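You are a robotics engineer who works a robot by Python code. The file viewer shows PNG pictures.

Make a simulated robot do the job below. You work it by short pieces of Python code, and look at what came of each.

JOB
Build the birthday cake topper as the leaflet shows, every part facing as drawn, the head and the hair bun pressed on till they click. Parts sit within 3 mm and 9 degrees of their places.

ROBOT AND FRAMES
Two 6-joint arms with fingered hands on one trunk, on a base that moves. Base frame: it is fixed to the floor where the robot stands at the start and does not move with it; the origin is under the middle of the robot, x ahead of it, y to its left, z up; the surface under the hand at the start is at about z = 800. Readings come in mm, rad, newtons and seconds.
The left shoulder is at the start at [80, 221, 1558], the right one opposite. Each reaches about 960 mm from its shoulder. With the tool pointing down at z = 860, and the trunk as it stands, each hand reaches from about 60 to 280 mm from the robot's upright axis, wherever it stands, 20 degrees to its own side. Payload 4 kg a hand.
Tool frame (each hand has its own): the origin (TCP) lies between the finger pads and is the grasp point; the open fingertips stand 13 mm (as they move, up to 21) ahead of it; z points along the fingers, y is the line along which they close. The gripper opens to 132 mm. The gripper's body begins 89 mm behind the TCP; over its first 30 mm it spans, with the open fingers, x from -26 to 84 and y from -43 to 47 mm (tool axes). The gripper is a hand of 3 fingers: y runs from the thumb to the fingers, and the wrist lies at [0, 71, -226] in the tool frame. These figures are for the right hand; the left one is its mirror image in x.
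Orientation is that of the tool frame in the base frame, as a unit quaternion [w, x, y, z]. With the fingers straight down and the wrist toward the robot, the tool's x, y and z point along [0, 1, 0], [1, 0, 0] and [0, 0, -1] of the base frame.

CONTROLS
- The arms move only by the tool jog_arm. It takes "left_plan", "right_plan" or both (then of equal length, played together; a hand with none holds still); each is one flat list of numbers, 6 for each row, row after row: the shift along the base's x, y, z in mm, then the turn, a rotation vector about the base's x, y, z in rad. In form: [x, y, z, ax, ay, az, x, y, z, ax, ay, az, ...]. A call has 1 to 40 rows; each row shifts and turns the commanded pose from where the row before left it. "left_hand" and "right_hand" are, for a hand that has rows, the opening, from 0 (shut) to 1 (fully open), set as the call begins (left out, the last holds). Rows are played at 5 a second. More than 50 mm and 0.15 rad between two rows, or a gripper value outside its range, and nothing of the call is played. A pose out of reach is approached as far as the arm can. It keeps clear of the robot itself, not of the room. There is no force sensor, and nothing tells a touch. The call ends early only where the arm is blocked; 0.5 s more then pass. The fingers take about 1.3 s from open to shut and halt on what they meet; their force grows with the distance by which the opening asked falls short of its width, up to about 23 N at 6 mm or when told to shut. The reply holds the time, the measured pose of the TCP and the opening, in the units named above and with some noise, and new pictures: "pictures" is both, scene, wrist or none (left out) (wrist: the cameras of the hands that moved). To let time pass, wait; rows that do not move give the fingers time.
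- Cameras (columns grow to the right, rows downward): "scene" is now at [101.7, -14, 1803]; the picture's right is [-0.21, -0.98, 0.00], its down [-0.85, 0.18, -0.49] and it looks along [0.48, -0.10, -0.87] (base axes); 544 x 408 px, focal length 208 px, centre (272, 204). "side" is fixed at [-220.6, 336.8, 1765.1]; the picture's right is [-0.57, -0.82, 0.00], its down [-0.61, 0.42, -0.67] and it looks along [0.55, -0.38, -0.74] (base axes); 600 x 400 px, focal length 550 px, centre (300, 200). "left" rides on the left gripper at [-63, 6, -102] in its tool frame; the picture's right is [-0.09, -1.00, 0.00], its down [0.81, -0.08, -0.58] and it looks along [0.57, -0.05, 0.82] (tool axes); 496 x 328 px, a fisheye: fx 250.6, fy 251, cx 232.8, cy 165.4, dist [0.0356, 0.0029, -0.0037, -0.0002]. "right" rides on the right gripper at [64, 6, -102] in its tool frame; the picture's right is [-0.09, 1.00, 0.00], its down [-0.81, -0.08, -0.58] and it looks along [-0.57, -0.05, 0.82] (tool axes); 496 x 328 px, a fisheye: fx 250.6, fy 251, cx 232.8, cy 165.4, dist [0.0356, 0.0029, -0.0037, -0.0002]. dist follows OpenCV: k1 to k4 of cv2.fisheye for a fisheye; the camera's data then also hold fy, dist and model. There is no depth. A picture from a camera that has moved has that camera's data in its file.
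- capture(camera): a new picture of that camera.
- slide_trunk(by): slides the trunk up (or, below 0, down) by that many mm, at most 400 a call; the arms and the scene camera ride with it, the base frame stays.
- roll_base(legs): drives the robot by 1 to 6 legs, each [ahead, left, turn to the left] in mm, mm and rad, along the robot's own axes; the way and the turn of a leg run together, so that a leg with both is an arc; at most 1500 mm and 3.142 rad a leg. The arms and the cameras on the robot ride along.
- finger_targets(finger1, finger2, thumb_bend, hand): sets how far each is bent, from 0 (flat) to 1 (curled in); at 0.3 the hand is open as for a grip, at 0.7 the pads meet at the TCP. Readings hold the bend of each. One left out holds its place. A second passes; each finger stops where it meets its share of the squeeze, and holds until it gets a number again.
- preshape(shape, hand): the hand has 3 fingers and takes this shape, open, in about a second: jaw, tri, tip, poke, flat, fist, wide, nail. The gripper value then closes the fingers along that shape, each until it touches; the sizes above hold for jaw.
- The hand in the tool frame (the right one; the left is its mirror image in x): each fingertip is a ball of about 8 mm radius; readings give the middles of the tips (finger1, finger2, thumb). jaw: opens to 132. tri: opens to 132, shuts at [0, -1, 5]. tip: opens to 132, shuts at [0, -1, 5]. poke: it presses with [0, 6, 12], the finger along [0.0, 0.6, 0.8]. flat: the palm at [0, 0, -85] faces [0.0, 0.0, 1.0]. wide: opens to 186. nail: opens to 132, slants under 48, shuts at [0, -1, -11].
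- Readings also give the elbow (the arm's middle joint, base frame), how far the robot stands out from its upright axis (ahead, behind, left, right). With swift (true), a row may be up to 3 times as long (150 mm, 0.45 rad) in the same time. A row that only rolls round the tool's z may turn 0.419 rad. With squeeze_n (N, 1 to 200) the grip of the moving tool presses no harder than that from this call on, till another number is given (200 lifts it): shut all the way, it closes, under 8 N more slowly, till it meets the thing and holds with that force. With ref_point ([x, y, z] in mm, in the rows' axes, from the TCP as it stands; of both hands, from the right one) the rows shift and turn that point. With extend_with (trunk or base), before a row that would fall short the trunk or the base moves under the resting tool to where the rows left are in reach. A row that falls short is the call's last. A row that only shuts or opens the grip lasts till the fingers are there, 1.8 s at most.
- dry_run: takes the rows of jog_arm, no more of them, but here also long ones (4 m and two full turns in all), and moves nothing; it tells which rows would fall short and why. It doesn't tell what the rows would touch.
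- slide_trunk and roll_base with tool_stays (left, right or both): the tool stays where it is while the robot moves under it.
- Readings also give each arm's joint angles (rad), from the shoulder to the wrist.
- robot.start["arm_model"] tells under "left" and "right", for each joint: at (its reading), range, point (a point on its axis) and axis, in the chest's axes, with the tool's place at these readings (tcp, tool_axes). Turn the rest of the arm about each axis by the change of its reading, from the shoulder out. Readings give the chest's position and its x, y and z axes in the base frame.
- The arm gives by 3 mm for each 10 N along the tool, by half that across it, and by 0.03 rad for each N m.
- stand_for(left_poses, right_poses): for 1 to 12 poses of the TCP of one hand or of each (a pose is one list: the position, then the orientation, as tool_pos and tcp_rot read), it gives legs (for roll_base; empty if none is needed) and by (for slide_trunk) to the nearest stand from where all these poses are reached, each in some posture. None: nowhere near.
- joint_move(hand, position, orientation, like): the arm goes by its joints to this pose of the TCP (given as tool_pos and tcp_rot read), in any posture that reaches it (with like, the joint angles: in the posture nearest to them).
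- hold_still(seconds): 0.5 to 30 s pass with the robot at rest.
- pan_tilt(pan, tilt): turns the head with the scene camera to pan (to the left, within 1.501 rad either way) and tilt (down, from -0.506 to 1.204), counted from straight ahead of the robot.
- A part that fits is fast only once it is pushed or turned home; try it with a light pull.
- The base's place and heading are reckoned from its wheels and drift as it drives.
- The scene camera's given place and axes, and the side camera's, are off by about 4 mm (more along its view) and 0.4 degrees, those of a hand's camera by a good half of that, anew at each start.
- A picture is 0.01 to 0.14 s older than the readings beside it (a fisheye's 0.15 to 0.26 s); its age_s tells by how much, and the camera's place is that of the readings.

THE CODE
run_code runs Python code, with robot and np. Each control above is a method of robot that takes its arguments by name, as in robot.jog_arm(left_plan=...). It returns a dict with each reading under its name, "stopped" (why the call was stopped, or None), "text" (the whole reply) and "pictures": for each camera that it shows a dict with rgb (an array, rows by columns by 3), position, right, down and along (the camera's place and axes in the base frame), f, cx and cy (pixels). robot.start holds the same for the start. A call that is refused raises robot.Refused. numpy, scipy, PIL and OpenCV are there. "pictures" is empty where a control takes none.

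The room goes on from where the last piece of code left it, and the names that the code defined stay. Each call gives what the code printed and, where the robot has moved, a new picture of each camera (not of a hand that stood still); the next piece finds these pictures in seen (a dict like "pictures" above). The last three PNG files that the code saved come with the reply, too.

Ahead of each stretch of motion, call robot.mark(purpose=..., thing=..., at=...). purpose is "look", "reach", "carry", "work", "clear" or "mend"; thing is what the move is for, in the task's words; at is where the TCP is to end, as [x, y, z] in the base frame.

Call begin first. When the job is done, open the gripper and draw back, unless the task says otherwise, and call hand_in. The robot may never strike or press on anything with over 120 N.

Request:
begin()

```text
The code runs in /workdir/runs/start0.
clock: 0.0
left_tool_pos: [600.0, 220.8, 942.4]
left_tcp_rot: [0.001, 0.708, 0.706, 0.0]
left_opening: 131.8
left_shape: jaw
left_bend: [0.3, 0.3, 0.3]
left_fingertips: [[-12.1, 75.0, 5.0], [12.4, 74.9, 5.4], [0.5, -75.1, 3.9]]
left_joint angles: [0.0, 0.672, 0.0, 0.658, 0.0, -2.023, -0.002]
left_elbow: [343.4, 221.7, 1288.8]
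right_tool_pos: [600.5, -221.2, 942.1]
right_tcp_rot: [-0.001, 0.707, 0.707, 0.0]
right_opening: 131.8
right_shape: jaw
right_bend: [0.3, 0.3, 0.3]
right_fingertips: [[12.1, 73.5, 4.9], [-12.2, 74.3, 5.5], [-0.1, -75.3, 3.9]]
right_joint angles: [0.0, 0.677, 0.0, 0.651, 0.0, -2.023, 0.0]
right_elbow: [344.4, -222.7, 1290.5]
trunk travel left (down, up): [-811.0, 29.0]
robot x, y, heading: [0.8, -1.8, -0.001]
stands out: [726.0, 290.0, 293.0, 293.0]
chest position: [5.6, -0.4, 1558.2]
chest axes: [[1.0, 0.0, -0.0036], [0.0, 1.0, 0.0], [0.0036, 0.0, 1.0]]
head pan, tilt: [-0.211, 1.056]
at 0 s; pictures: scene, right, left, side
```

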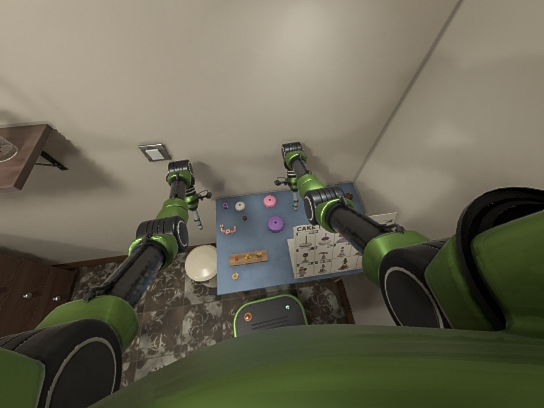

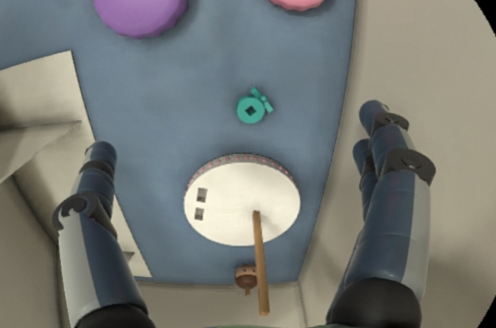

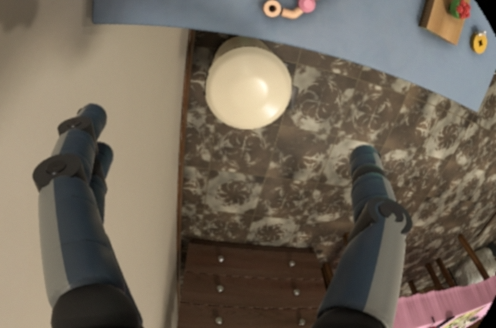

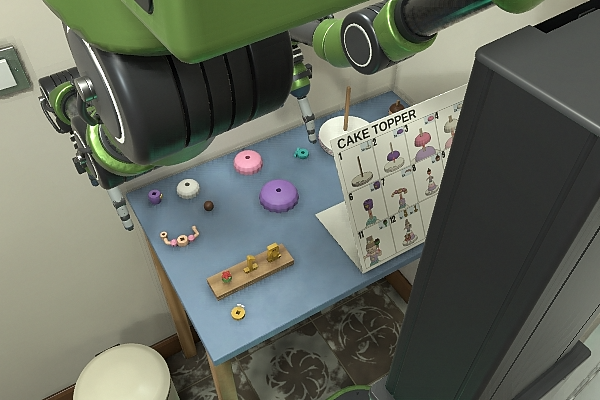

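```python
from PIL import Image
import cv2, os
print(robot.start.keys())
P=robot.start['pictures']
for k,v in P.items():
    print(k, {a:(b if a!='rgb' else b.shape) for a,b in v.items()})
def save(name,img,scale=1,crop=None):
    if crop: img=img[crop[1]:crop[3],crop[0]:crop[2]]
    im=cv2.resize(np.ascontiguousarray(img),None,fx=scale,fy=scale,interpolation=cv2.INTER_CUBIC)
    Image.fromarray(im).save(name)
save('a.png',P['scene']['rgb'],6,(200,170,410,310))
save('b.png',P['side']['rgb'],6,(310,70,480,290))
save('c.png',P['side']['rgb'],5,(110,120,350,340))
print(robot.start['arm_model'])
print(os.getcwd())
```

```text
dict_keys(['stopped', 'text', 'clock', 'left_tool_pos', 'left_tcp_rot', 'left_opening', 'left_shape', 'left_bend', 'left_fingertips', 'left_joint angles', 'left_elbow', 'right_tool_pos', 'right_tcp_rot', 'right_opening', 'right_shape', 'right_bend', 'right_fingertips', 'right_joint angles', 'right_elbow', 'trunk travel left (down, up)', 'robot x, y, heading', 'stands out', 'chest position', 'chest axes', 'head pan, tilt', 'pictures', 'arm_model'])
scene {'position': array([ 101.7,  -14. , 1803. ]), 'right': array([-2.094e-01, -9.778e-01,  7.000e-04]), 'down': array([-0.8529,  0.1823, -0.4892]), 'along': array([ 0.4782, -0.1031, -0.8722]), 'f': 207.9, 'cx': 272.0, 'cy': 204.0, 'age_s': 0.03, 'rgb': (408, 544, 3)}
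right {'position': array([ 605.7, -157.3, 1043.9]), 'right': array([ 9.956e-01, -9.420e-02, -1.000e-04]), 'down': array([-0.077 , -0.814 ,  0.5758]), 'along': array([-0.0543, -0.5732, -0.8177]), 'f': 250.6, 'cx': 232.8, 'cy': 165.4, 'fy': 251.0, 'dist': array([ 0.0356,  0.0029, -0.0037, -0.0002]), 'model': 'fisheye', 'age_s': 0.248, 'rgb': (328, 496, 3)}
left {'position': array([ 606.2,  157.9, 1043. ]), 'right': array([-0.9959, -0.0908, -0.0024]), 'down': array([-0.0757,  0.8156,  0.5736]), 'along': array([-0.0501,  0.5714, -0.8191]), 'f': 250.6, 'cx': 232.8, 'cy': 165.4, 'fy': 251.0, 'dist': array([ 0.0356,  0.0029, -0.0037, -0.0002]), 'model': 'fisheye', 'age_s': 0.238, 'rgb': (328, 496, 3)}
side {'position': array([-220.6,  336.8, 1765.1]), 'right': array([-0.5685, -0.8227,  0.    ]), 'down': array([-0.6105,  0.4219, -0.6703]), 'along': array([ 0.5514, -0.381 , -0.7421]), 'f': 549.5, 'cx': 300.0, 'cy': 200.0, 'age_s': 0.074, 'rgb': (400, 600, 3)}
{'left': {'at': [0.00017, 0.67248, 0.0, 0.65764, 0.0, -2.02353, -0.00175], 'range': [[-1.8675, 1.8675], [-1.15192, 2.16421], [0.0, 0.0], [0.03491, 2.56563], [-2.86234, 2.86234], [-2.00713, 2.00713], [-3.00197, 3.00197]], 'point': [[74.0, 220.8, 104.0], [74.4, 220.8, 0.4], [144.8, 220.9, -87.3], [338.7, 220.9, -268.3], [436.1, 220.9, -330.9], [662.2, 220.9, -385.5], [617.7, 220.9, -439.5]], 'axis': [[-0.0036, 0.0, 1.0], [0.0002, -1.0, 0.0], [0.0, 0.0, 0.0], [0.0002, -1.0, 0.0], [-0.9721, -0.0002, 0.2348], [0.0002, -1.0, 0.0001], [0.6362, 0.0002, 0.7715]], 'slides': [False, False, False, False, False, False, False], 'tcp': [593.4, 220.7, -611.7], 'tool_axes': [[0.0012, 1.0, -0.0012], [1.0, -0.0012, 0.0085], [0.0085, -0.0012, -1.0]]}, 'right': {'at': [0.0, 0.67632, 0.0, 0.65153, 0.0, -2.02353, 0.0], 'range': [[-1.8675, 1.8675],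 [-1.15192, 2.16421], [0.0, 0.0], [0.03491, 2.56563], [-2.86234, 2.86234], [-2.00713, 2.00713], [-3.00197, 3.00197]], 'point': [[74.0, -220.8, 104.0], [74.4, -220.8, 0.4], [145.1, -220.8, -87.1], [339.7, -220.8, -267.3], [437.0, -220.8, -330.1], [663.0, -220.8, -385.3], [618.3, -220.8, -439.2]], 'axis': [[0.0036, 0.0, -1.0], [0.0, -1.0, 0.0], [0.0, 0.0, 0.0], [0.0, -1.0, 0.0], [0.9715, 0.0, -0.2371], [0.0, -1.0, 0.0001], [-0.6382, -0.0001, -0.7699]], 'slides': [False, False, False, False, False, False, False], 'tcp': [593.6, -220.8, -611.3], 'tool_axes': [[0.0, 1.0, -0.0001], [1.0, 0.0, 0.006], [0.006, -0.0001, -1.0]]}}
/workdir/runs/start0
at 0 s; pictures: a.png, b.png, c.png
```

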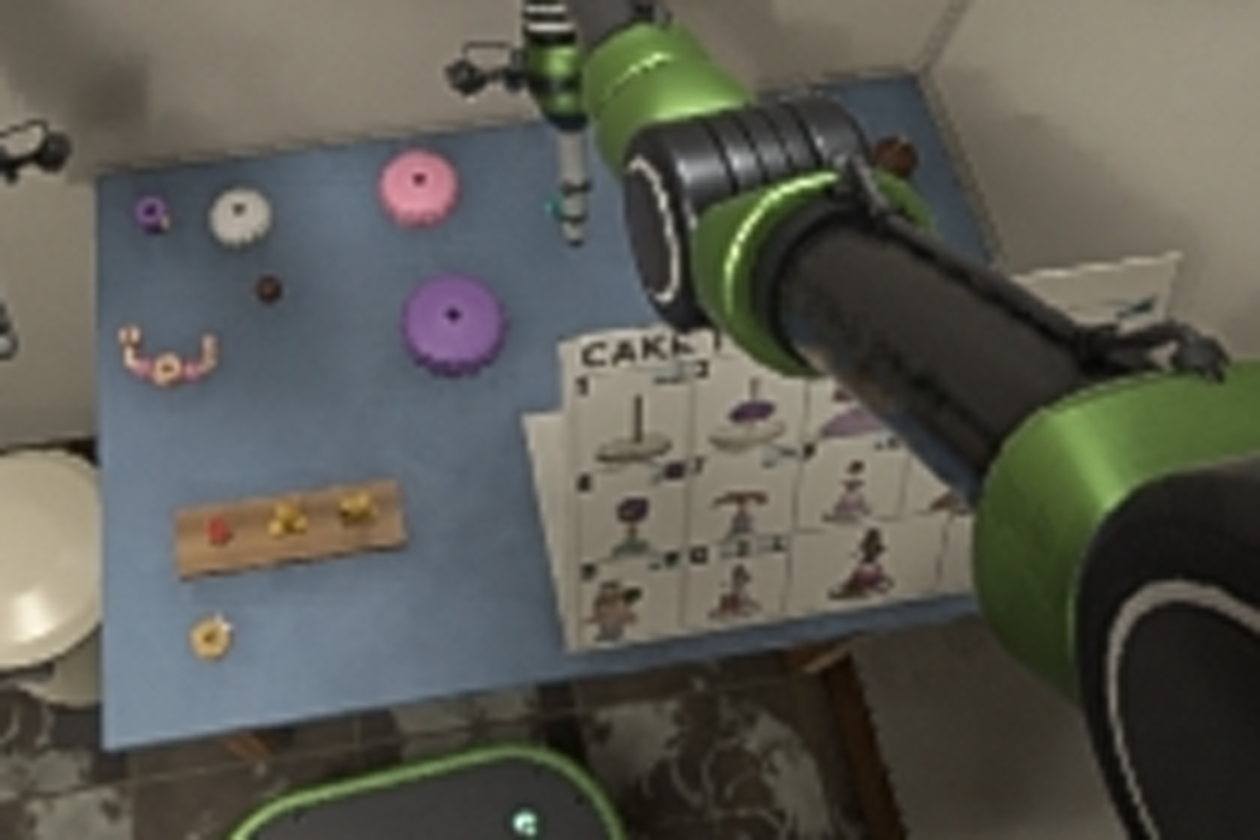

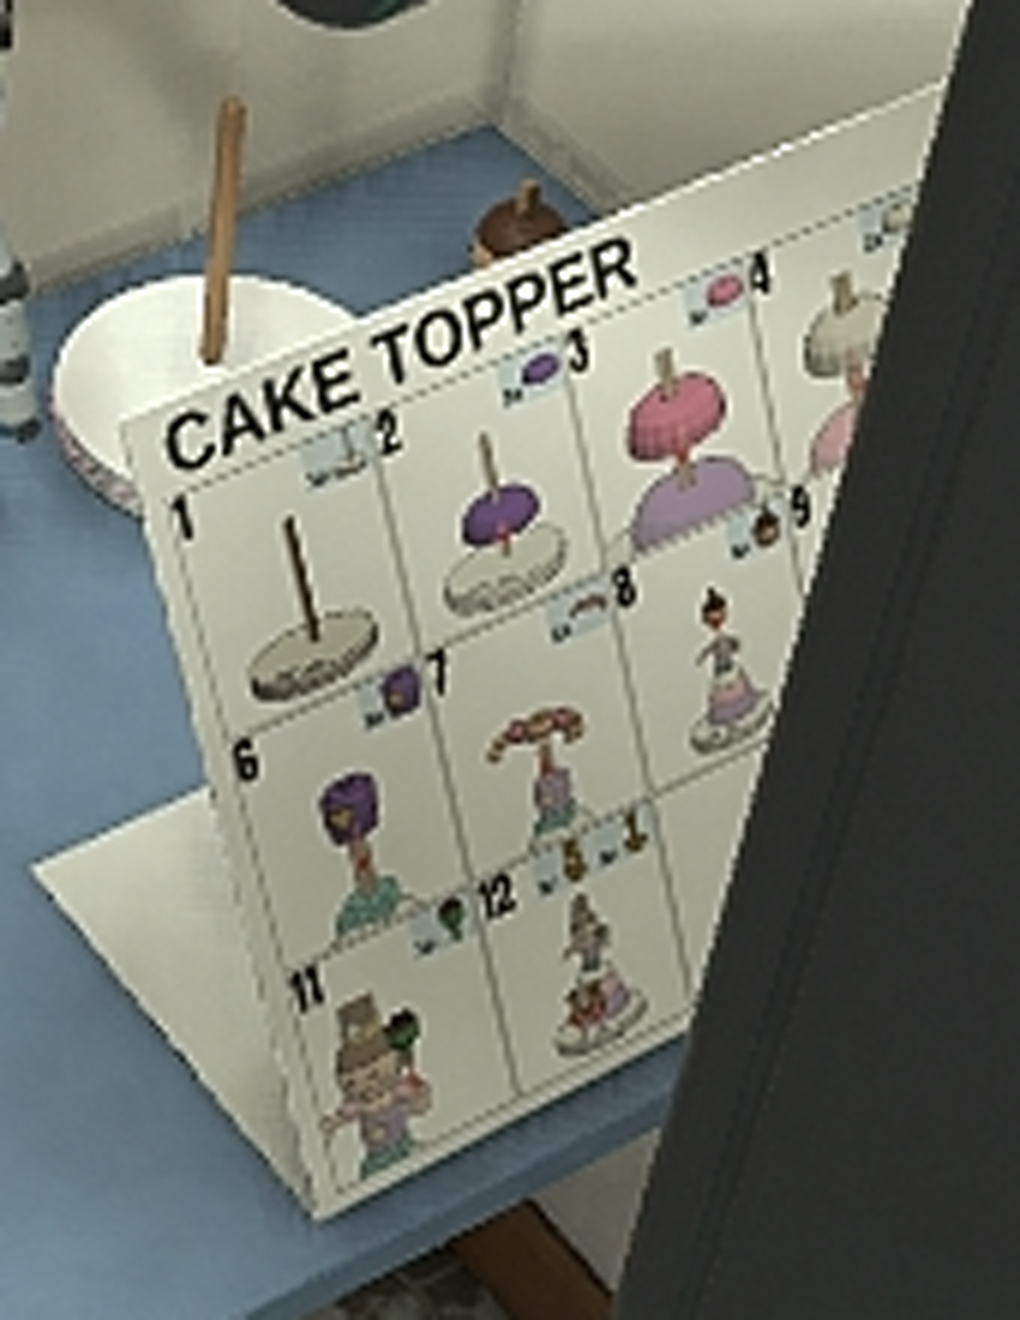

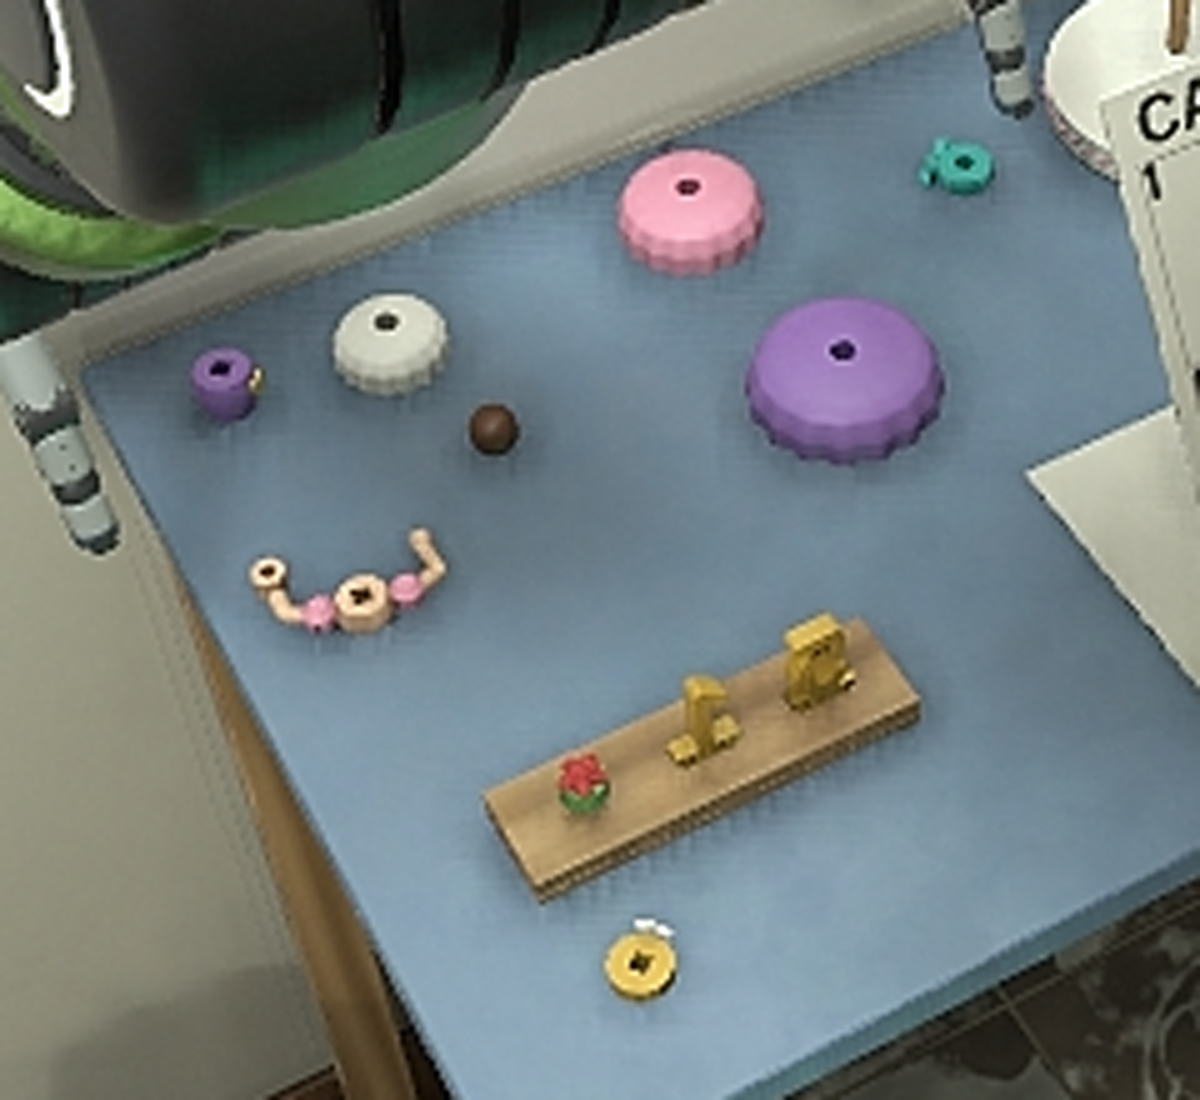

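```python
from scipy.spatial.transform import Rotation as Rot
np.set_printoptions(precision=2,suppress=True,linewidth=160)
def ray(c,u,v):
    if c.get('model')=='fisheye':
        K=np.array([[c['f'],0,c['cx']],[0,c['fy'],c['cy']],[0,0,1.]])
        x=(u-c['cx'])/c['f']; y=(v-c['cy'])/c['fy']; td=np.hypot(x,y); k=c['dist']; t=td
        for i in range(20):
            f=t*(1+k[0]*t**2+k[1]*t**4+k[2]*t**6+k[3]*t**8)-td
            df=1+3*k[0]*t**2+5*k[1]*t**4+7*k[2]*t**6+9*k[3]*t**8
            t-=f/df
        s=np.sin(t)/max(td,1e-9)
        d=c['right']*x*s+c['down']*y*s+c['along']*np.cos(t)
    else:
        d=c['right']*(u-c['cx'])/c['f']+c['down']*(v-c['cy'])/c['f']+c['along']
    return d/np.linalg.norm(d)
def proj(c,p):
    p=np.asarray(p,float); d=p-c['position']
    x=d@c['right'];y=d@c['down'];z=d@c['along']
    if c.get('model')=='fisheye':
        r=np.hypot(x,y); t=np.arctan2(r,z); k=c['dist']
        td=t*(1+k[0]*t**2+k[1]*t**4+k[2]*t**6+k[3]*t**8)
        s=td/np.maximum(r,1e-9)
        return np.stack([c['cx']+c['f']*x*s,c['cy']+c['fy']*y*s],-1)
    return np.stack([c['cx']+c['f']*x/z,c['cy']+c['f']*y/z],-1)
def onz(c,u,v,z):
    d=ray(c,u,v); return c['position']+d*(z-c['position'][2])/d[2]
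def tri(obs):
    A=np.zeros((3,3));b=np.zeros(3)
    for c,u,v in obs:
        d=ray(c,u,v);M=np.eye(3)-np.outer(d,d);A+=M;b+=M@c['position']
    p=np.linalg.solve(A,b)
    return p,[np.round(proj(c,p)-[u,v],1).tolist() for c,u,v in obs]
def avg(cam,n=6):
    ps=[robot.capture(camera=cam)['pictures'][cam] for i in range(n)]
    c=dict(ps[-1]); c['rgb']=np.mean([p['rgb'].astype(float) for p in ps],0).round().astype(np.uint8)
    for k in ['position','right','down','along']: c[k]=np.mean([p[k] for p in ps],0)
    return c
S0=avg('scene');D0=avg('side');R0=avg('right');L0=avg('left')
sc=lambda x,y:(S0,200+(x+.5)/6-.5,170+(y+.5)/6-.5)
sd=lambda x,y:(D0,110+(x+.5)/5-.5,120+(y+.5)/5-.5)
sb=lambda x,y:(D0,310+(x+.5)/6-.5,70+(y+.5)/6-.5)
for n,o in dict(purple=[sc(453,315),sd(843,350)],pink=[sc(419,179),sd(688,187)],white=[sc(238,209),sd(386,321)],bodice=[sc(149,212),sd(220,368)],bun=[sc(268,289),sd(493,429)],arms=[sc(167,369),sd(362,596)],yellow=[sc(210,638),sd(640,962)],flower=[sc(218,530),sd(582,772)],corner=[sc(99,178),sd(82,368)],teal=[sd(964,162),(R0,250,110)],leafTL=[sc(560,340),sb(122,425)],leafBL=[sc(567,653),sb(318,1220)],leafback=[sc(524,415),sb(33,868)],rodtop=[sb(232,100),(R0,264,312)],rodbot=[sb(212,362),(R0,256,213)],headtop=[sb(528,183),(R0,247,295)]).items():
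    print(n,*tri(o))
for n,uv in dict(tNL=(105,750),tFR=(918,75),leafTR=(1180,255)).items():
    print(n,onz(*sc(*uv),800))
save('a.png',R0['rgb'],3)
save('b.png',D0['rgb'],6,(310,70,480,290))
save('c.png',L0['rgb'],3)
```

```text
purple [ 529.84 -121.46  828.68] [[-0.2, -0.2], [0.6, 0.2]]
pink [ 670.91 -121.21  823.42] [[-0.2, -0.1], [0.5, 0.2]]
white [674.45  44.13 822.46] [[-0.1, -0.1], [0.3, 0.2]]
bodice [685.83 122.56 827.24] [[-0.2, -0.2], [0.6, 0.3]]
bun [597.37  30.09 807.65] [[-0.1, -0.1], [0.4, 0.2]]
arms [539.3  125.11 811.62] [[-0.2, -0.2], [0.6, 0.3]]
yellow [313.45 116.63 808.58] [[-0.2, -0.2], [0.6, 0.2]]
flower [387.02  97.5  835.95] [[-0.3, -0.2], [0.8, 0.3]]
corner [750.89 169.65 797.55] [[-0.3, -0.3], [1.0, 0.5]]
teal [ 613.87 -249.54  818.28] [[0.8, -0.4], [0.3, -2.3]]
leafTL [ 395.9  -159.61 1060.94] [[-0.1, -0.1], [0.3, 0.1]]
leafBL [ 246.46 -147.79  805.62] [[-0.3, -0.2], [0.8, 0.2]]
leafback [ 440.17 -163.58  798.57] [[-0.2, -0.1], [0.5, 0.2]]
rodtop [ 614.31 -382.53  958.34] [[0.0, 1.5], [2.2, 3.0]]
rodbot [ 612.84 -381.78  827.29] [[0.2, -0.4], [-0.3, -1.0]]
headtop [ 593.21 -538.58  863.84] [[-0.1, 0.7], [0.5, 0.9]]
tNL [251.29 202.78 800.  ]
tFR [ 697.06 -626.93  800.  ]
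leafTR [ 461.88 -780.08  800.  ]
at 0 s; pictures: a.png, b.png, c.png
```

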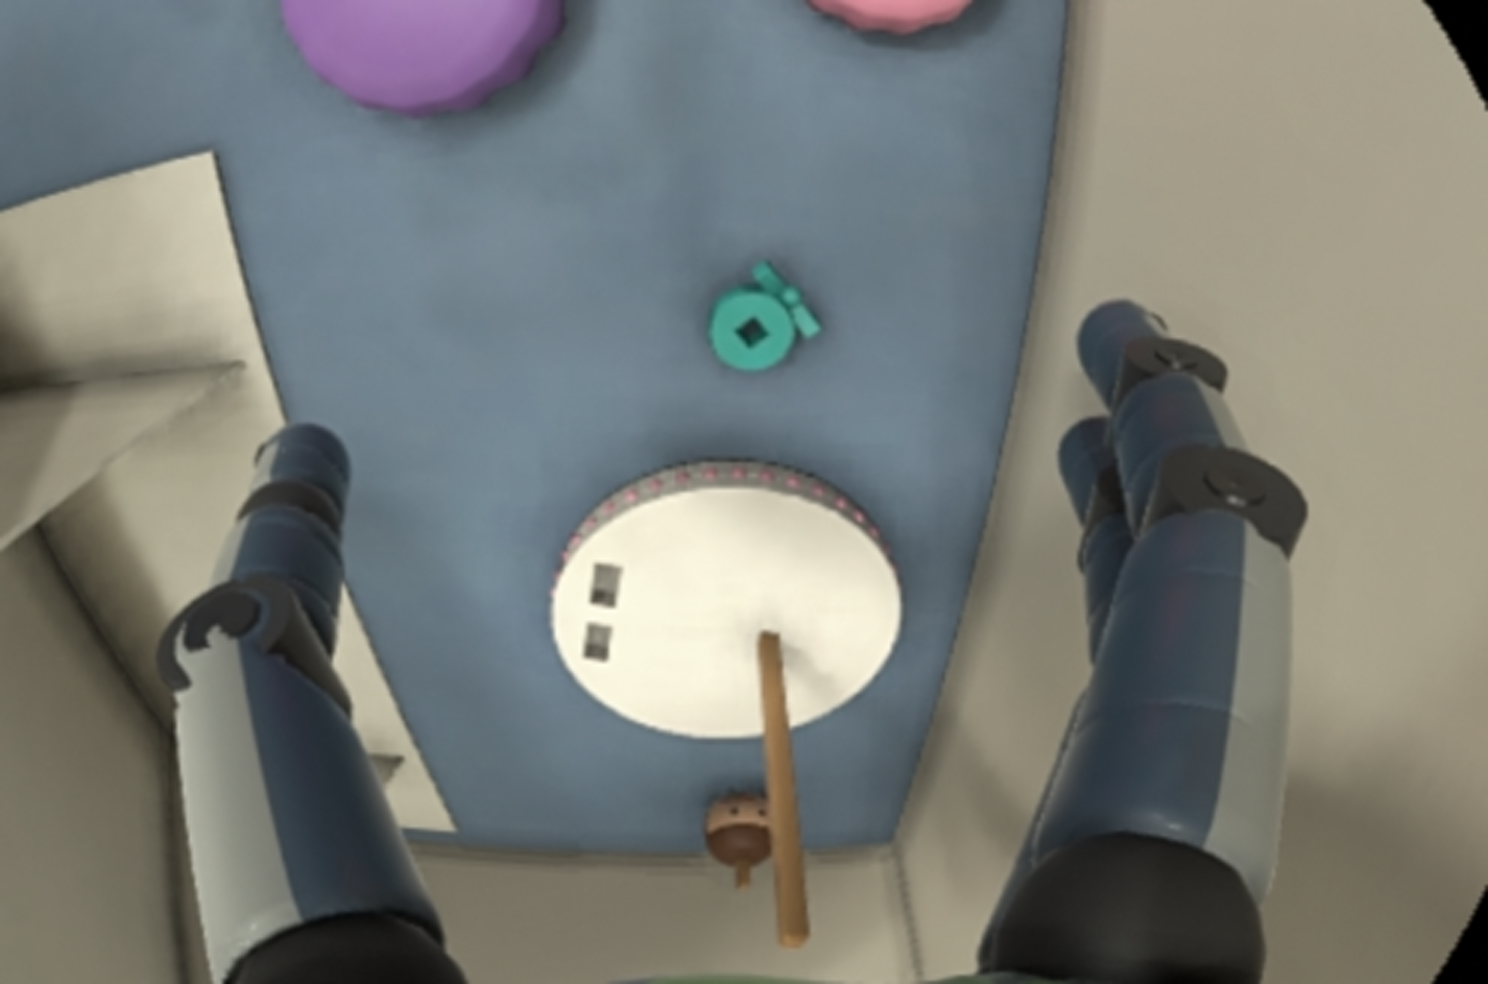

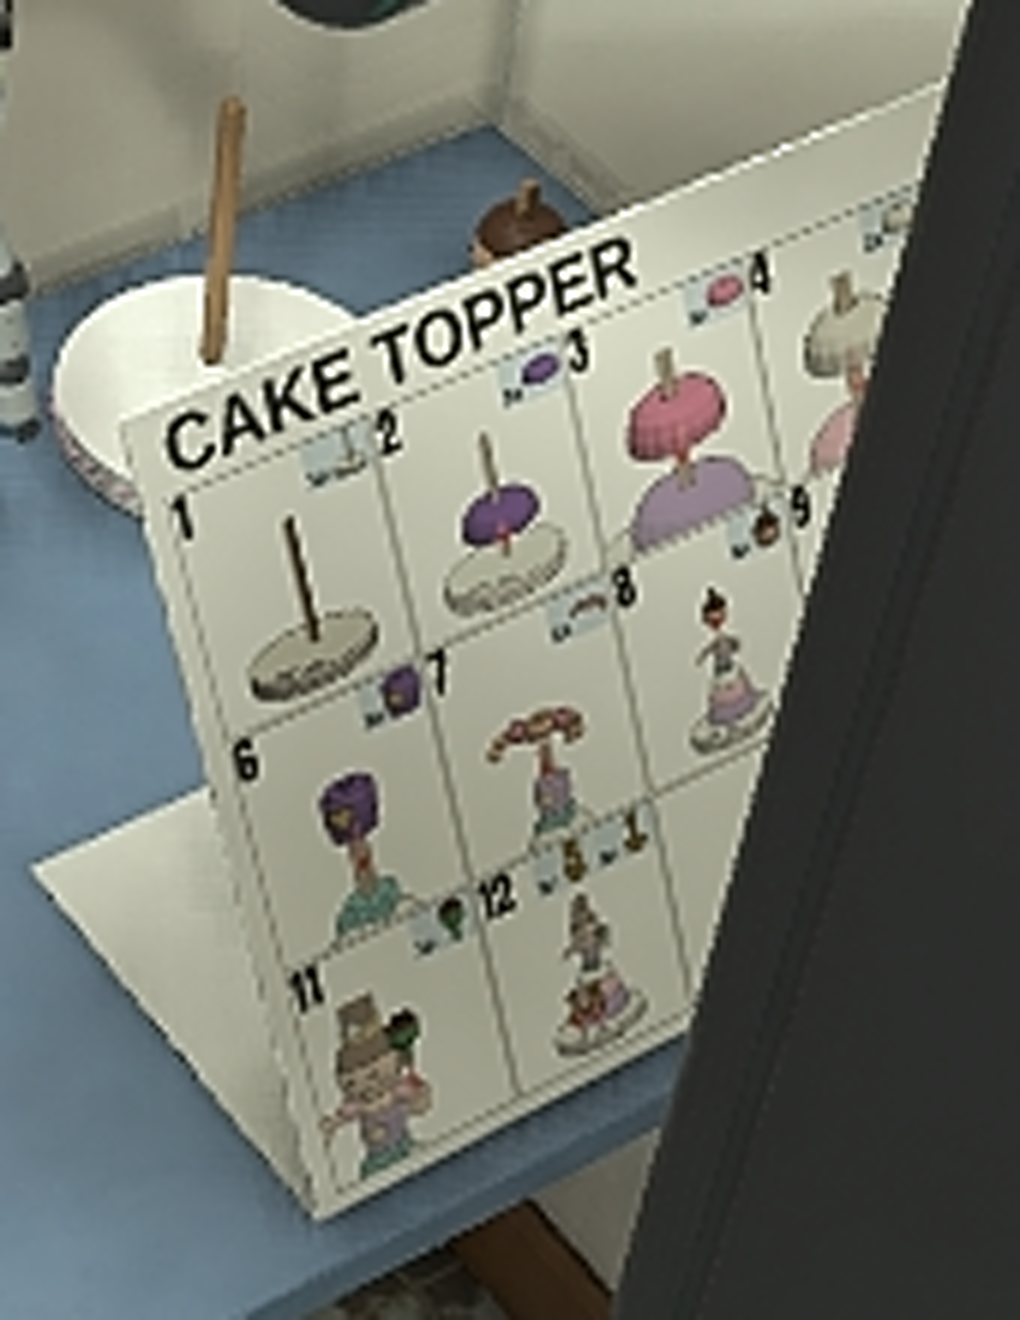

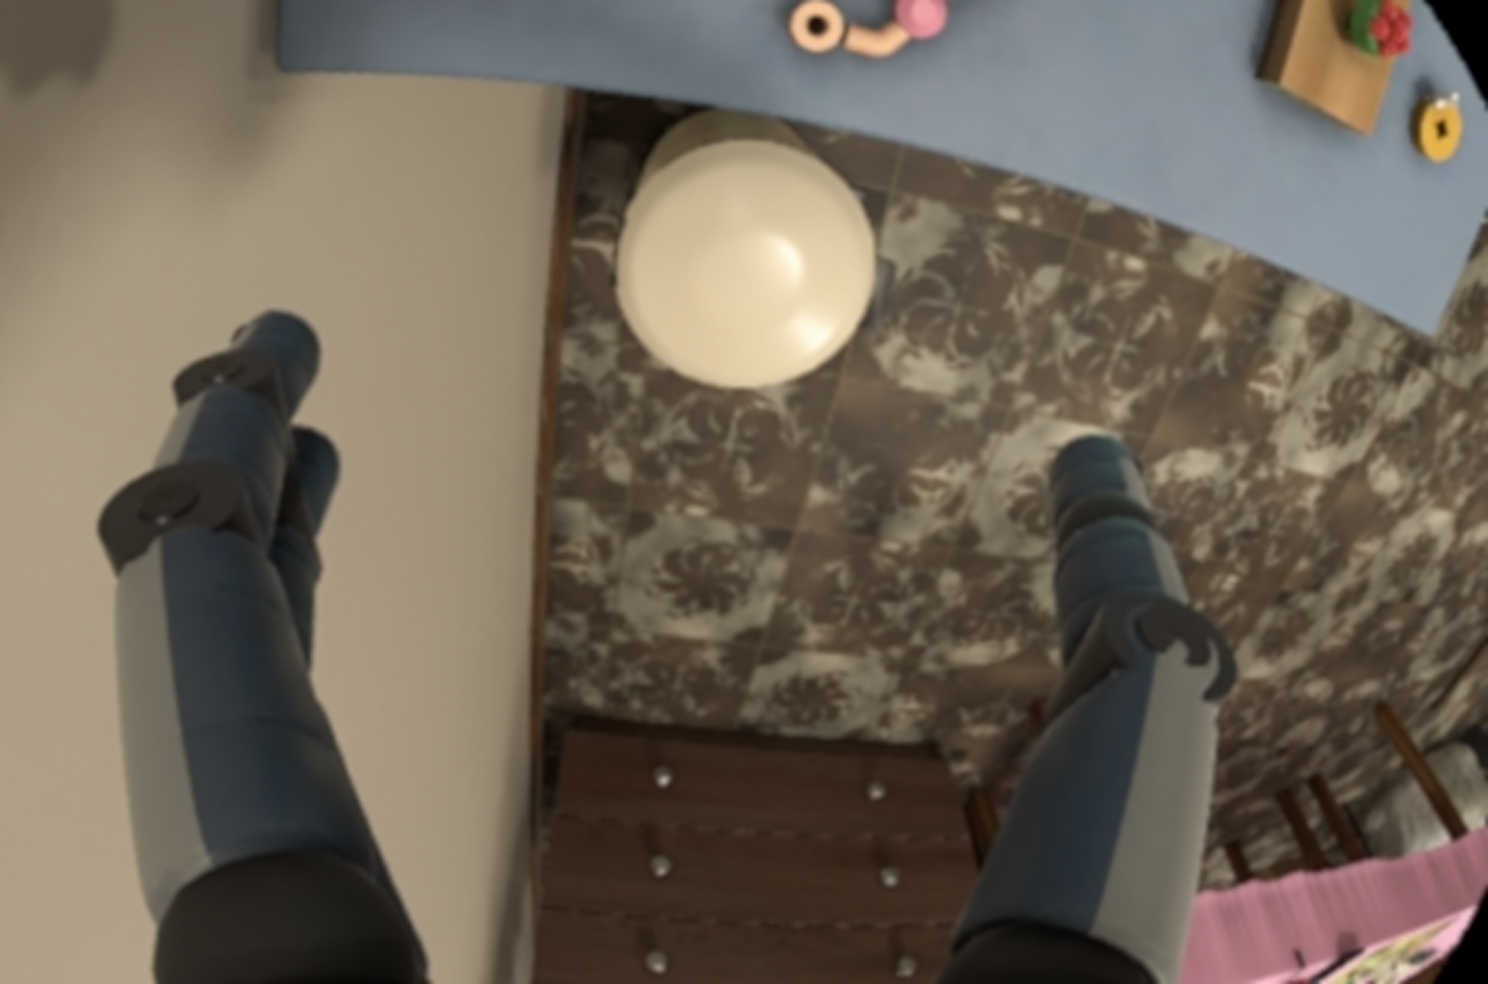

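```python
from scipy.optimize import least_squares
AM=robot.start['arm_model']
def rodr(a,t):
    a=np.asarray(a,float);n=np.linalg.norm(a)
    if n<1e-6: return np.eye(3)
    a=a/n;K=np.array([[0,-a[2],a[1]],[a[2],0,-a[0]],[-a[1],a[0],0]])
    return np.eye(3)+np.sin(t)*K+(1-np.cos(t))*K@K
def fk(hand,q,chest=np.array([5.6,-0.4,1558.2]),hd=0.):
    m=AM[hand];R=rodr([0,0,1],hd);t=np.array(chest,float);pts=[];axs=[]
    for i in range(7):
        p=np.array(m['point'][i]);pts.append(R@p+t);axs.append(R@np.array(m['axis'][i]))
        Ri=rodr(m['axis'][i],q[i]-m['at'][i])
        t=t+R@(p-Ri@p);R=R@Ri
    return R@np.array(m['tcp'])+t,R@np.array(m['tool_axes']).T,np.array(pts),np.array(axs)
def ori(psi,tilt=0.,tx=0.):
    # psi: heading of tool y (deg); tilt>0 leans the hand's body toward the tool +x side
    a=np.radians(psi);y=np.array([np.cos(a),np.sin(a),0]);z=np.array([0,0,-1.]);x=np.cross(y,z)
    R=np.stack([x,y,z],1)
    return R@rodr([0,1,0],-np.radians(tilt))@rodr([1,0,0],np.radians(tx))
IDX=[0,1,3,4,5,6]
def ik(hand,p,R,q0,chest=np.array([5.6,-0.4,1558.2]),hd=0.,lim=True):
    rg=np.array(AM[hand]['range']);q=np.array(q0,float).copy()
    for it in range(60):
        P_,R_,pts,axs=fk(hand,q,chest,hd)
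        e=np.r_[p-P_,300*Rot.from_matrix(R@R_.T).as_rotvec()]
        if np.linalg.norm(e)<0.3: break
        J=np.array([np.r_[np.cross(axs[i],P_-pts[i]),300*axs[i]] for i in IDX]).T
        dq=np.linalg.solve(J.T@J+100*np.eye(6),J.T@e)
        dq*=min(1,0.4/np.abs(dq).max())
        q[IDX]+=dq
        if lim: q=np.clip(q,rg[:,0]-0.02,rg[:,1]+0.02);q[2]=0
    return q,np.linalg.norm(e)
qR=np.array(robot.start['right_joint angles']);qL=np.array(robot.start['left_joint angles'])
print(ori(0),ori(90,20))
def scan(hand,p,chest,tilt=0,hd=0.,psis=range(0,361,15)):
    q=np.array(AM[hand]['at']);out=[]
    for s in psis:
        q,e=ik(hand,np.array(p,float),ori(s,tilt),q,np.array(chest,float),hd,lim=False)
        pts=fk(hand,q,np.array(chest,float),hd)[2]
        print(s,q[IDX],round(e,1),pts[3].round(),pts[5].round())
scan('right',[613,-382,900],[5.6,0,1558])
for uv in [(268,294),(234,320),(304,318)]:
    print([onz(S0,*uv,z).round() for z in (150,250,350)])
for uv in [(241,293),(338,281),(350,320)]:
    print([onz(S0,*uv,z).round() for z in (0,700)])
# wall foot along the table
for uv in [(1078,30),(1040,300),(985,570),(905,840)]:
    print('wall',onz(R0,uv[0]/3,uv[1]/3,800))
for uv in [(1066,30),(1030,300),(975,570),(893,840)]:
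    print('edge',onz(R0,uv[0]/3,uv[1]/3,800))
print('floor/wall',onz(L0,575/3,100/3,0),onz(L0,540/3,700/3,0), 'skirting top',onz(L0,565/3,100/3,80))
print('corner', onz(S0,355,176,800), onz(D0,392,91,800))
```

```text
[[ 0.  1.  0.]
 [ 1.  0.  0.]
 [ 0.  0. -1.]] [[-0.94  0.    0.34]
 [ 0.    1.   -0.  ]
 [-0.34  0.   -0.94]]
0 [ 0.26  1.03 -0.15 -0.16 -1.54 -0.2 ] 36.0 [ 410. -309. 1399.] [ 642. -371. 1153.]
15 [ 0.23  1.02 -0.15 -0.3  -1.49 -0.37] 31.3 [ 411. -300. 1397.] [ 644. -355. 1150.]
30 [ 0.21  1.02 -0.15 -0.44 -1.42 -0.54] 23.8 [ 412. -291. 1395.] [ 644. -341. 1145.]
45 [ 0.19  0.94 -0.01 -0.56 -1.4  -0.74] 16.3 [ 400. -282. 1369.] [ 649. -329. 1136.]
60 [ 0.17  0.83  0.19 -0.67 -1.36 -0.97] 0.3 [ 379. -273. 1335.] [ 648. -321. 1126.]
75 [ 0.17  1.   -0.19 -0.82 -1.07 -0.97] 0.2 [ 412. -277. 1388.] [ 631. -314. 1126.]
90 [ 0.17  1.06 -0.35 -0.99 -0.86 -1.01] 0.1 [ 421. -279. 1410.] [ 613. -311. 1126.]
105 [ 0.18  1.1  -0.48 -1.2  -0.68 -1.02] 0.1 [ 427. -283. 1424.] [ 595. -314. 1126.]
120 [ 0.2   1.13 -0.57 -1.46 -0.51 -0.98] 0.1 [ 429. -291. 1435.] [ 578. -321. 1126.]
135 [ 0.23  1.15 -0.63 -1.83 -0.36 -0.85] 0.0 [ 429. -301. 1441.] [ 563. -332. 1126.]
150 [ 0.26  1.16 -0.67 -2.4  -0.25 -0.52] 0.0 [ 427. -314. 1445.] [ 552. -347. 1126.]
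165 [ 0.3   1.16 -0.68 -3.25 -0.21  0.08] 0.3 [ 424. -327. 1446.] [ 545. -363. 1126.]
180 [ 0.34  1.16 -0.66 -4.05 -0.27  0.62] 0.1 [ 419. -339. 1444.] [ 542. -382. 1126.]
195 [ 0.37  1.15 -0.62 -4.56 -0.39  0.89] 0.0 [ 414. -350. 1440.] [ 545. -400. 1126.]
210 [ 0.4   1.13 -0.55 -4.9  -0.55  0.99] 0.3 [ 408. -358. 1433.] [ 552. -417. 1126.]
225 [ 0.41  1.09 -0.45 -5.14 -0.72  1.02] 0.1 [ 402. -362. 1421.] [ 563. -432. 1126.]
240 [ 0.42  1.05 -0.32 -5.34 -0.91  1.  ] 0.1 [ 394. -362. 1405.] [ 578. -443. 1126.]
255 [ 0.42  0.98 -0.13 -5.5  -1.12  0.96] 0.2 [ 384. -356. 1381.] [ 595. -450. 1126.]
270 [ 0.41  0.79  0.28 -5.65 -1.43  0.95] 3.5 [ 350. -338. 1324.] [ 610. -451. 1128.]
285 [ 0.4   0.81  0.28 -5.76 -1.56  0.78] 24.6 [ 355. -335. 1328.] [ 619. -445. 1135.]
300 [ 0.37  0.82  0.28 -5.88 -1.66  0.59] 34.5 [ 360. -330. 1331.] [ 627. -435. 1141.]
315 [ 0.35  0.82  0.28 -6.02 -1.74  0.39] 41.5 [ 364. -324. 1333.] [ 635. -422. 1145.]
330 [ 0.32  0.83  0.28 -6.16 -1.78  0.18] 45.7 [ 368. -316. 1334.] [ 642. -407. 1148.]
345 [ 0.29  0.83  0.28 -6.3  -1.79 -0.03] 46.8 [ 371. -308. 1335.] [ 648. -390. 1149.]
360 [ 0.26  0.83  0.28 -6.45 -1.77 -0.23] 45.0 [ 373. -299. 1334.] [ 652. -374. 1148.]
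[array([274., -22., 150.]), array([264., -22., 250.]), array([253., -21., 350.])]
[array([160., 242., 150.]), array([157., 226., 250.]), array([153., 211., 350.])]
[array([  70., -237.,  150.]), array([  72., -223.,  250.]), array([  74., -210.,  350.])]
[array([342., 187.,   0.]), array([249., 109., 700.])]
[array([ 266., -606.,    0.]), array([ 202., -376.,  700.])]
[array([ -18., -594.,    0.]), array([  28., -369.,  700.])]
wall [ 727.5  -158.48  800.  ]
wall [ 720.19 -253.91  800.  ]
wall [ 713.67 -380.61  800.  ]
wall [ 700.64 -620.88  800.  ]
edge [ 723.14 -158.8   800.  ]
edge [ 716.19 -253.81  800.  ]
edge [ 708.8  -380.01  800.  ]
edge [ 692.2  -618.85  800.  ]
floor/wall [763.59 262.53   0.  ] [ 837.97 1458.37    0.  ] skirting top [763.96 255.    80.  ]
corner [ 735.67 -658.6   800.  ] [ 694.09 -617.67  800.  ]
at 0 s; pictures: none, as the robot has not moved
```

```python
print('leafTR',onz(*sc(1180,255),1061))
def vline(obs):
    A=[];b=[]
    for c,u,v in obs:
        d=ray(c,u,v)[:2];n=np.array([-d[1],d[0]]);n/=np.linalg.norm(n);A.append(n);b.append(n@c['position'][:2])
    x=np.linalg.lstsq(np.array(A),np.array(b),rcond=None)[0];return x,np.array(A)@x-b
print('room corner',vline([sc(925,68),sc(962,5),sb(505,100),sb(520,10),(R0,905/3,870/3),(R0,920/3,970/3)]))
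LTL=np.array([396,-160,1061.]);LBL=np.array([246,-148,803.]);LTR=onz(*sc(1180,255),1061)
def d_leaf(p):
    u=LTR-LTL;v=LBL-LTL;d=p-LTL
    a=np.clip(d@u/(u@u),0,1);b=np.clip(d@v/(v@v),0,1)
    return np.linalg.norm(d-a[:,None]*u-b[:,None]*v,axis=1)
def spheres(hand,q,chest,hd=0.,op=132):
    P_,R_,pts,axs=fk(hand,q,chest,hd);S=[];s=1 if hand=='right' else -1
    for t in np.linspace(0,1,6): S.append((*(pts[1]*(1-t)+pts[3]*t),75,0))
    for t in np.linspace(0,1,9): S.append((*(pts[3]*(1-t)+pts[5]*t),70 if t<0.3 else 52,1))
    S.append((*pts[5],56,2));S.append((*pts[6],42,2))
    for p,r in [((0,0,-115),44),((s*64,6,-110),26),((0,op/2+8,0),12),((0,-op/2-8,0),12),((12,op/4+35,-45),16),((-12,op/4+35,-45),16),((0,-op/4-35,-45),16)]:
        S.append((*(P_+R_@np.array(p,float)),r,3))
    return np.array(S)
def clear(hand,q,chest,hd=0.,op=132):
    S=spheres(hand,q,chest,hd,op);p=S[:,:3];r=S[:,3]
    wall=((742+0.062*p[:,1]-p[:,0])*0.998-r).min()
    wall2=((p[:,1]+625+0.062*(p[:,0]-697))*0.998-r).min()
    leaf=(d_leaf(p)-r).min()
    return np.array([wall,wall2,leaf]).round()
CH=np.array([5.6,-0.4,1558.2])
def sim(hand,ways,q,chest=CH,hd=0.,op=132,n=4):
    for (p0,s0,t0),(p1,s1,t1) in zip(ways[:-1],ways[1:]):
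        for t in np.linspace(0,1,n+1)[1:]:
            p=np.array(p0)*(1-t)+np.array(p1)*t;s=s0*(1-t)+s1*t;tl=t0*(1-t)+t1*t
            q,e=ik(hand,p,ori(s,tl),q,chest,hd)
            print(p.round(),round(s),round(tl),q[IDX],round(e,1),clear(hand,q,chest,hd,op))
    return q
print(clear('right',qR,CH))
sim('right',[([600,-221,942],0,0),([560,-221,1020],25,0),([480,-260,1130],70,0),([320,-330,1130],88,0),([240,-350,1050],88,0)],qR)
```

```text
leafTR [ 368.16 -580.73 1061.  ]
room corner (array([ 697.5 , -628.32]), array([ 1.7 ,  1.74, -2.  , -1.47, -0.82,  0.85]))
[  3. 290. 134.]
[ 590. -221.  962.] 6 0 [-0.01  0.61  0.81 -0.07 -2.03 -0.11] 36.5 [ 12. 290. 123.]
[ 580. -221.  981.] 12 0 [-0.03  0.55  0.99 -0.15 -2.03 -0.24] 74.8 [ 21. 290. 116.]
[ 570. -221. 1000.] 19 0 [-0.04  0.5   1.14 -0.24 -2.03 -0.38] 105.2 [ 18. 290. 115.]
[ 560. -221. 1020.] 25 0 [-0.06  0.46  1.27 -0.34 -2.03 -0.54] 128.3 [ 21. 290. 116.]
[ 540. -231. 1048.] 36 0 [-0.08  0.39  1.46 -0.53 -2.03 -0.85] 140.9 [ 47. 290. 118.]
[ 520. -240. 1075.] 48 0 [-0.08  0.33  1.63 -0.69 -2.03 -1.16] 134.1 [ 84. 290. 124.]
[ 500. -250. 1102.] 59 0 [-0.08  0.27  1.78 -0.81 -2.03 -1.44] 115.4 [124. 269. 133.]
[ 480. -260. 1130.] 70 0 [-0.08  0.22  1.94 -0.87 -2.03 -1.7 ] 91.5 [166. 252. 144.]
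[ 440. -278. 1130.] 74 0 [-0.04  0.11  2.08 -0.88 -2.03 -1.81] 71.9 [213. 232. 106.]
[ 400. -295. 1130.] 79 0 [ 0.01 -0.01  2.21 -0.86 -2.03 -1.9 ] 46.9 [258. 215.  71.]
[ 360. -312. 1130.] 84 0 [ 0.07 -0.13  2.33 -0.82 -2.03 -1.99] 16.0 [302. 201.  59.]
[ 320. -330. 1130.] 88 0 [ 0.16 -0.25  2.44 -0.76 -1.97 -2.08] 0.0 [347. 185.  81.]
[ 300. -335. 1110.] 88 0 [ 0.19 -0.33  2.44 -0.73 -1.88 -2.05] 0.0 [366. 179.  83.]
[ 280. -340. 1090.] 88 0 [ 0.23 -0.42  2.44 -0.7  -1.79 -2.01] 0.0 [386. 173.  90.]
[ 260. -345. 1070.] 88 0 [ 0.28 -0.49  2.42 -0.68 -1.69 -1.99] 0.0 [406. 166.  97.]
[ 240. -350. 1050.] 88 0 [ 0.35 -0.56  2.4  -0.66 -1.59 -1.98] 0.0 [425. 160. 104.]
at 0 s; pictures: none, as the robot has not moved
```

```python
ways=[([600,-221,942],0,0),([590,-205,932],30,0),([545,-150,945],70,5),([450,-70,990],88,15),([330,-70,1040],88,20),([240,-150,1050],88,20),([220,-290,1030],88,20)]
q=sim('right',ways,qR,n=3)
from scipy.spatial.transform import Slerp
from scipy.interpolate import PchipInterpolator
def q2R(q): return Rot.from_quat([q[1],q[2],q[3],q[0]]).as_matrix()
def R2q(R): x=Rot.from_matrix(R).as_quat(); return [x[3],x[0],x[1],x[2]]
CMD={'right':[np.array([600.,-221,942]),0.,0.],'left':[np.array([600.,221,942]),0.,0.]}
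def mkrows(hand,ways,step=45,astep=0.14,n=None):
    W=np.array([np.r_[CMD[hand][0],CMD[hand][1],CMD[hand][2]]]+[np.r_[w[0],w[1],w[2]] for w in ways],float)
    seg=[max(np.linalg.norm(b[:3]-a[:3])/step,np.radians(np.hypot(b[3]-a[3],b[4]-a[4]))/astep,1e-3) for a,b in zip(W[:-1],W[1:])]
    T=np.r_[0,np.cumsum(seg)]
    if len(W)>2: f=PchipInterpolator(T,W)
    else: f=lambda t:W[0]+(W[1]-W[0])*np.asarray(t)[:,None]/T[-1]
    N=n or max(1,int(np.ceil(T[-1]-1e-6)))
    while True:
        X=f(np.linspace(0,T[-1],N+1));rows=[]
        for a,b in zip(X[:-1],X[1:]):
            rows.append(np.r_[b[:3]-a[:3],Rot.from_matrix(ori(b[3],b[4])@ori(a[3],a[4]).T).as_rotvec()])
        rows=np.array(rows)
        if np.linalg.norm(rows[:,:3],axis=1).max()<49.5 and np.linalg.norm(rows[:,3:],axis=1).max()<0.149: return rows,X
        N+=1
rows,X=mkrows('right',ways[1:])
print(len(rows));print(robot.dry_run(right_plan=rows.ravel().tolist())['text'])
```

```text
[ 597. -216.  939.] 10 0 [-0.03  0.68  0.61 -0.1  -1.99 -0.15] 0.0 [  7. 290. 133.]
[ 593. -210.  935.] 20 0 [-0.06  0.66  0.65 -0.2  -1.98 -0.3 ] 0.0 [ 14. 290. 126.]
[ 590. -205.  932.] 30 0 [-0.09  0.62  0.7  -0.3  -1.96 -0.46] 0.0 [ 24. 290. 117.]
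[ 575. -187.  936.] 43 2 [-0.16  0.51  0.91 -0.43 -1.98 -0.64] 0.1 [ 56. 290.  98.]
[ 560. -168.  941.] 57 3 [-0.23  0.4   1.09 -0.54 -1.96 -0.82] 0.1 [ 91. 290.  89.]
[ 545. -150.  945.] 70 5 [-0.3   0.31  1.24 -0.62 -1.9  -0.99] 0.1 [130. 290.  66.]
[ 513. -123.  960.] 76 8 [-0.4   0.19  1.44 -0.67 -1.92 -1.02] 0.1 [184. 290.  49.]
[482. -97. 975.] 82 12 [-0.5   0.09  1.61 -0.71 -1.94 -1.04] 0.0 [230. 290.  51.]
[450. -70. 990.] 88 15 [-0.62  0.01  1.74 -0.74 -1.94 -1.03] 0.0 [273. 290.  37.]
[ 410.  -70. 1007.] 88 17 [-0.7  -0.08  1.88 -0.76 -2.01 -0.99] 0.0 [313. 290.   7.]
[ 370.  -70. 1023.] 88 18 [-0.8  -0.17  2.01 -0.78 -2.03 -0.94] 23.5 [339. 271.  12.]
[ 330.  -70. 1040.] 88 20 [-0.92 -0.24  2.12 -0.79 -2.03 -0.86] 58.6 [362. 246.  33.]
[ 300.  -97. 1043.] 88 20 [-0.95 -0.35  2.22 -0.78 -2.03 -0.83] 63.6 [388. 211.  37.]
[ 270. -123. 1047.] 88 20 [-0.99 -0.46  2.3  -0.76 -2.03 -0.77] 67.7 [416. 173.  61.]
[ 240. -150. 1050.] 88 20 [-1.06 -0.58  2.38 -0.72 -2.03 -0.67] 72.1 [446. 133.  87.]
[ 233. -197. 1043.] 88 20 [-0.9  -0.72  2.41 -0.72 -2.03 -0.73] 2.5 [480. 110. 114.]
[ 227. -243. 1037.] 88 20 [-0.63 -0.84  2.43 -0.75 -1.77 -0.87] 0.0 [485. 128. 115.]
[ 220. -290. 1030.] 88 20 [-0.07 -0.92  2.43 -0.76 -1.34 -1.22] 0.1 [489. 219. 115.]
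22
right hand would fall short: row 14, 15, 16, 17 (row 14: joint 5 at its end (1 is at the shoulder); short by 13.0 mm and 0.017 rad; another posture of the arm reaches the last pose; with extend_with the robot looks for a place from which the rows are in reach)
right fingertips at the last pose, as now bent (base frame): [[212.0, -215.0, 1023.0], [234.0, -216.0, 1031.0], [217.0, -365.0, 1028.0]]
at 0 s; pictures: scene, side
```

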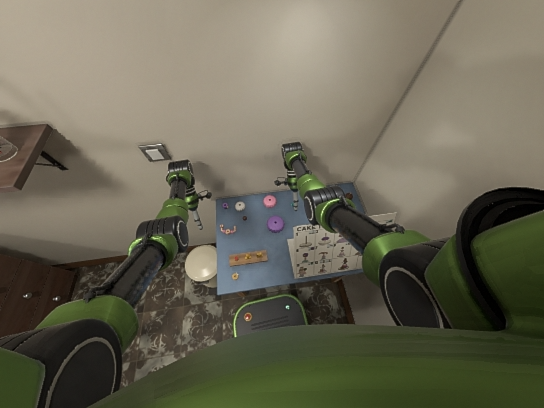

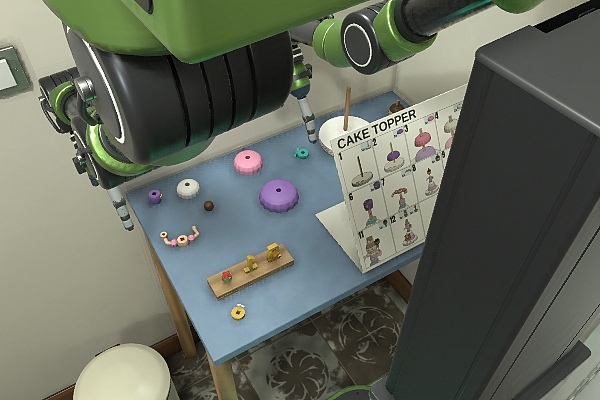

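```python
ways=[([600,-221,942],0,0),([592,-221,940],35,0),([575,-235,1000],80,10),([510,-275,1120],100,22),([350,-330,1150],96,22),([235,-350,1040],87,20)]
q=sim('right',ways,qR,n=3)
rows,X=mkrows('right',ways[1:])
print(len(rows));print(robot.dry_run(right_plan=rows.ravel().tolist())['text'])
```

```text
[ 597. -221.  941.] 12 0 [-0.02  0.68  0.63 -0.13 -2.   -0.19] 0.0 [  6. 290. 132.]
[ 595. -221.  941.] 23 0 [-0.05  0.64  0.69 -0.25 -1.99 -0.38] 0.0 [ 14. 290. 124.]
[ 592. -221.  940.] 35 0 [-0.07  0.6   0.77 -0.37 -1.97 -0.58] 0.0 [ 25. 290. 114.]
[ 586. -226.  960.] 50 3 [-0.11  0.47  1.04 -0.54 -1.97 -0.84] 0.3 [ 54. 290.  99.]
[ 581. -230.  980.] 65 7 [-0.13  0.36  1.27 -0.67 -1.89 -1.1 ] 0.2 [ 89. 290.  96.]
[ 575. -235. 1000.] 80 10 [-0.13  0.25  1.48 -0.73 -1.76 -1.33] 0.2 [125. 290.  83.]
[ 553. -248. 1040.] 87 14 [-0.11  0.13  1.74 -0.74 -1.72 -1.49] 0.1 [156. 281.  76.]
[ 532. -262. 1080.] 93 18 [-0.07  0.04  1.97 -0.71 -1.67 -1.64] 0.1 [173. 267.  88.]
[ 510. -275. 1120.] 100 22 [-0.   -0.04  2.16 -0.62 -1.61 -1.79] 0.1 [185. 252. 107.]
[ 457. -293. 1130.] 99 22 [ 0.05 -0.17  2.32 -0.61 -1.62 -1.84] 0.0 [239. 230.  75.]
[ 403. -312. 1140.] 97 22 [ 0.13 -0.3   2.46 -0.58 -1.6  -1.88] 0.0 [293. 209.  67.]
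[ 350. -330. 1150.] 96 22 [ 0.26 -0.43  2.59 -0.52 -1.55 -1.95] 0.1 [347. 187.  80.]
[ 312. -337. 1113.] 93 21 [ 0.33 -0.59  2.56 -0.53 -1.39 -1.87] 0.0 [388. 178.  71.]
[ 273. -343. 1077.] 90 21 [ 0.43 -0.72  2.51 -0.53 -1.22 -1.83] 0.1 [430. 169.  87.]
[ 235. -350. 1040.] 87 20 [ 0.59 -0.81  2.43 -0.51 -1.03 -1.85] 0.0 [472. 160. 104.]
24
right hand would fall short: row 20, 21, 23, 24 (row 20: joint 3 at its end (1 is at the shoulder); short by 22.0 mm and 0.017 rad; no clear posture reaches the last pose from here; it does with the base 71.0 mm ahead and 71.0 to the left; it does with the tool turned by [-0.244, 0.017, -0.087] rad about the base axes; with extend_with the robot looks for a place from which the rows are in reach)
right fingertips at the last pose, as now bent (base frame): [[228.0, -275.0, 1033.0], [250.0, -277.0, 1041.0], [231.0, -425.0, 1038.0]]
at 0 s; pictures: scene, side
```

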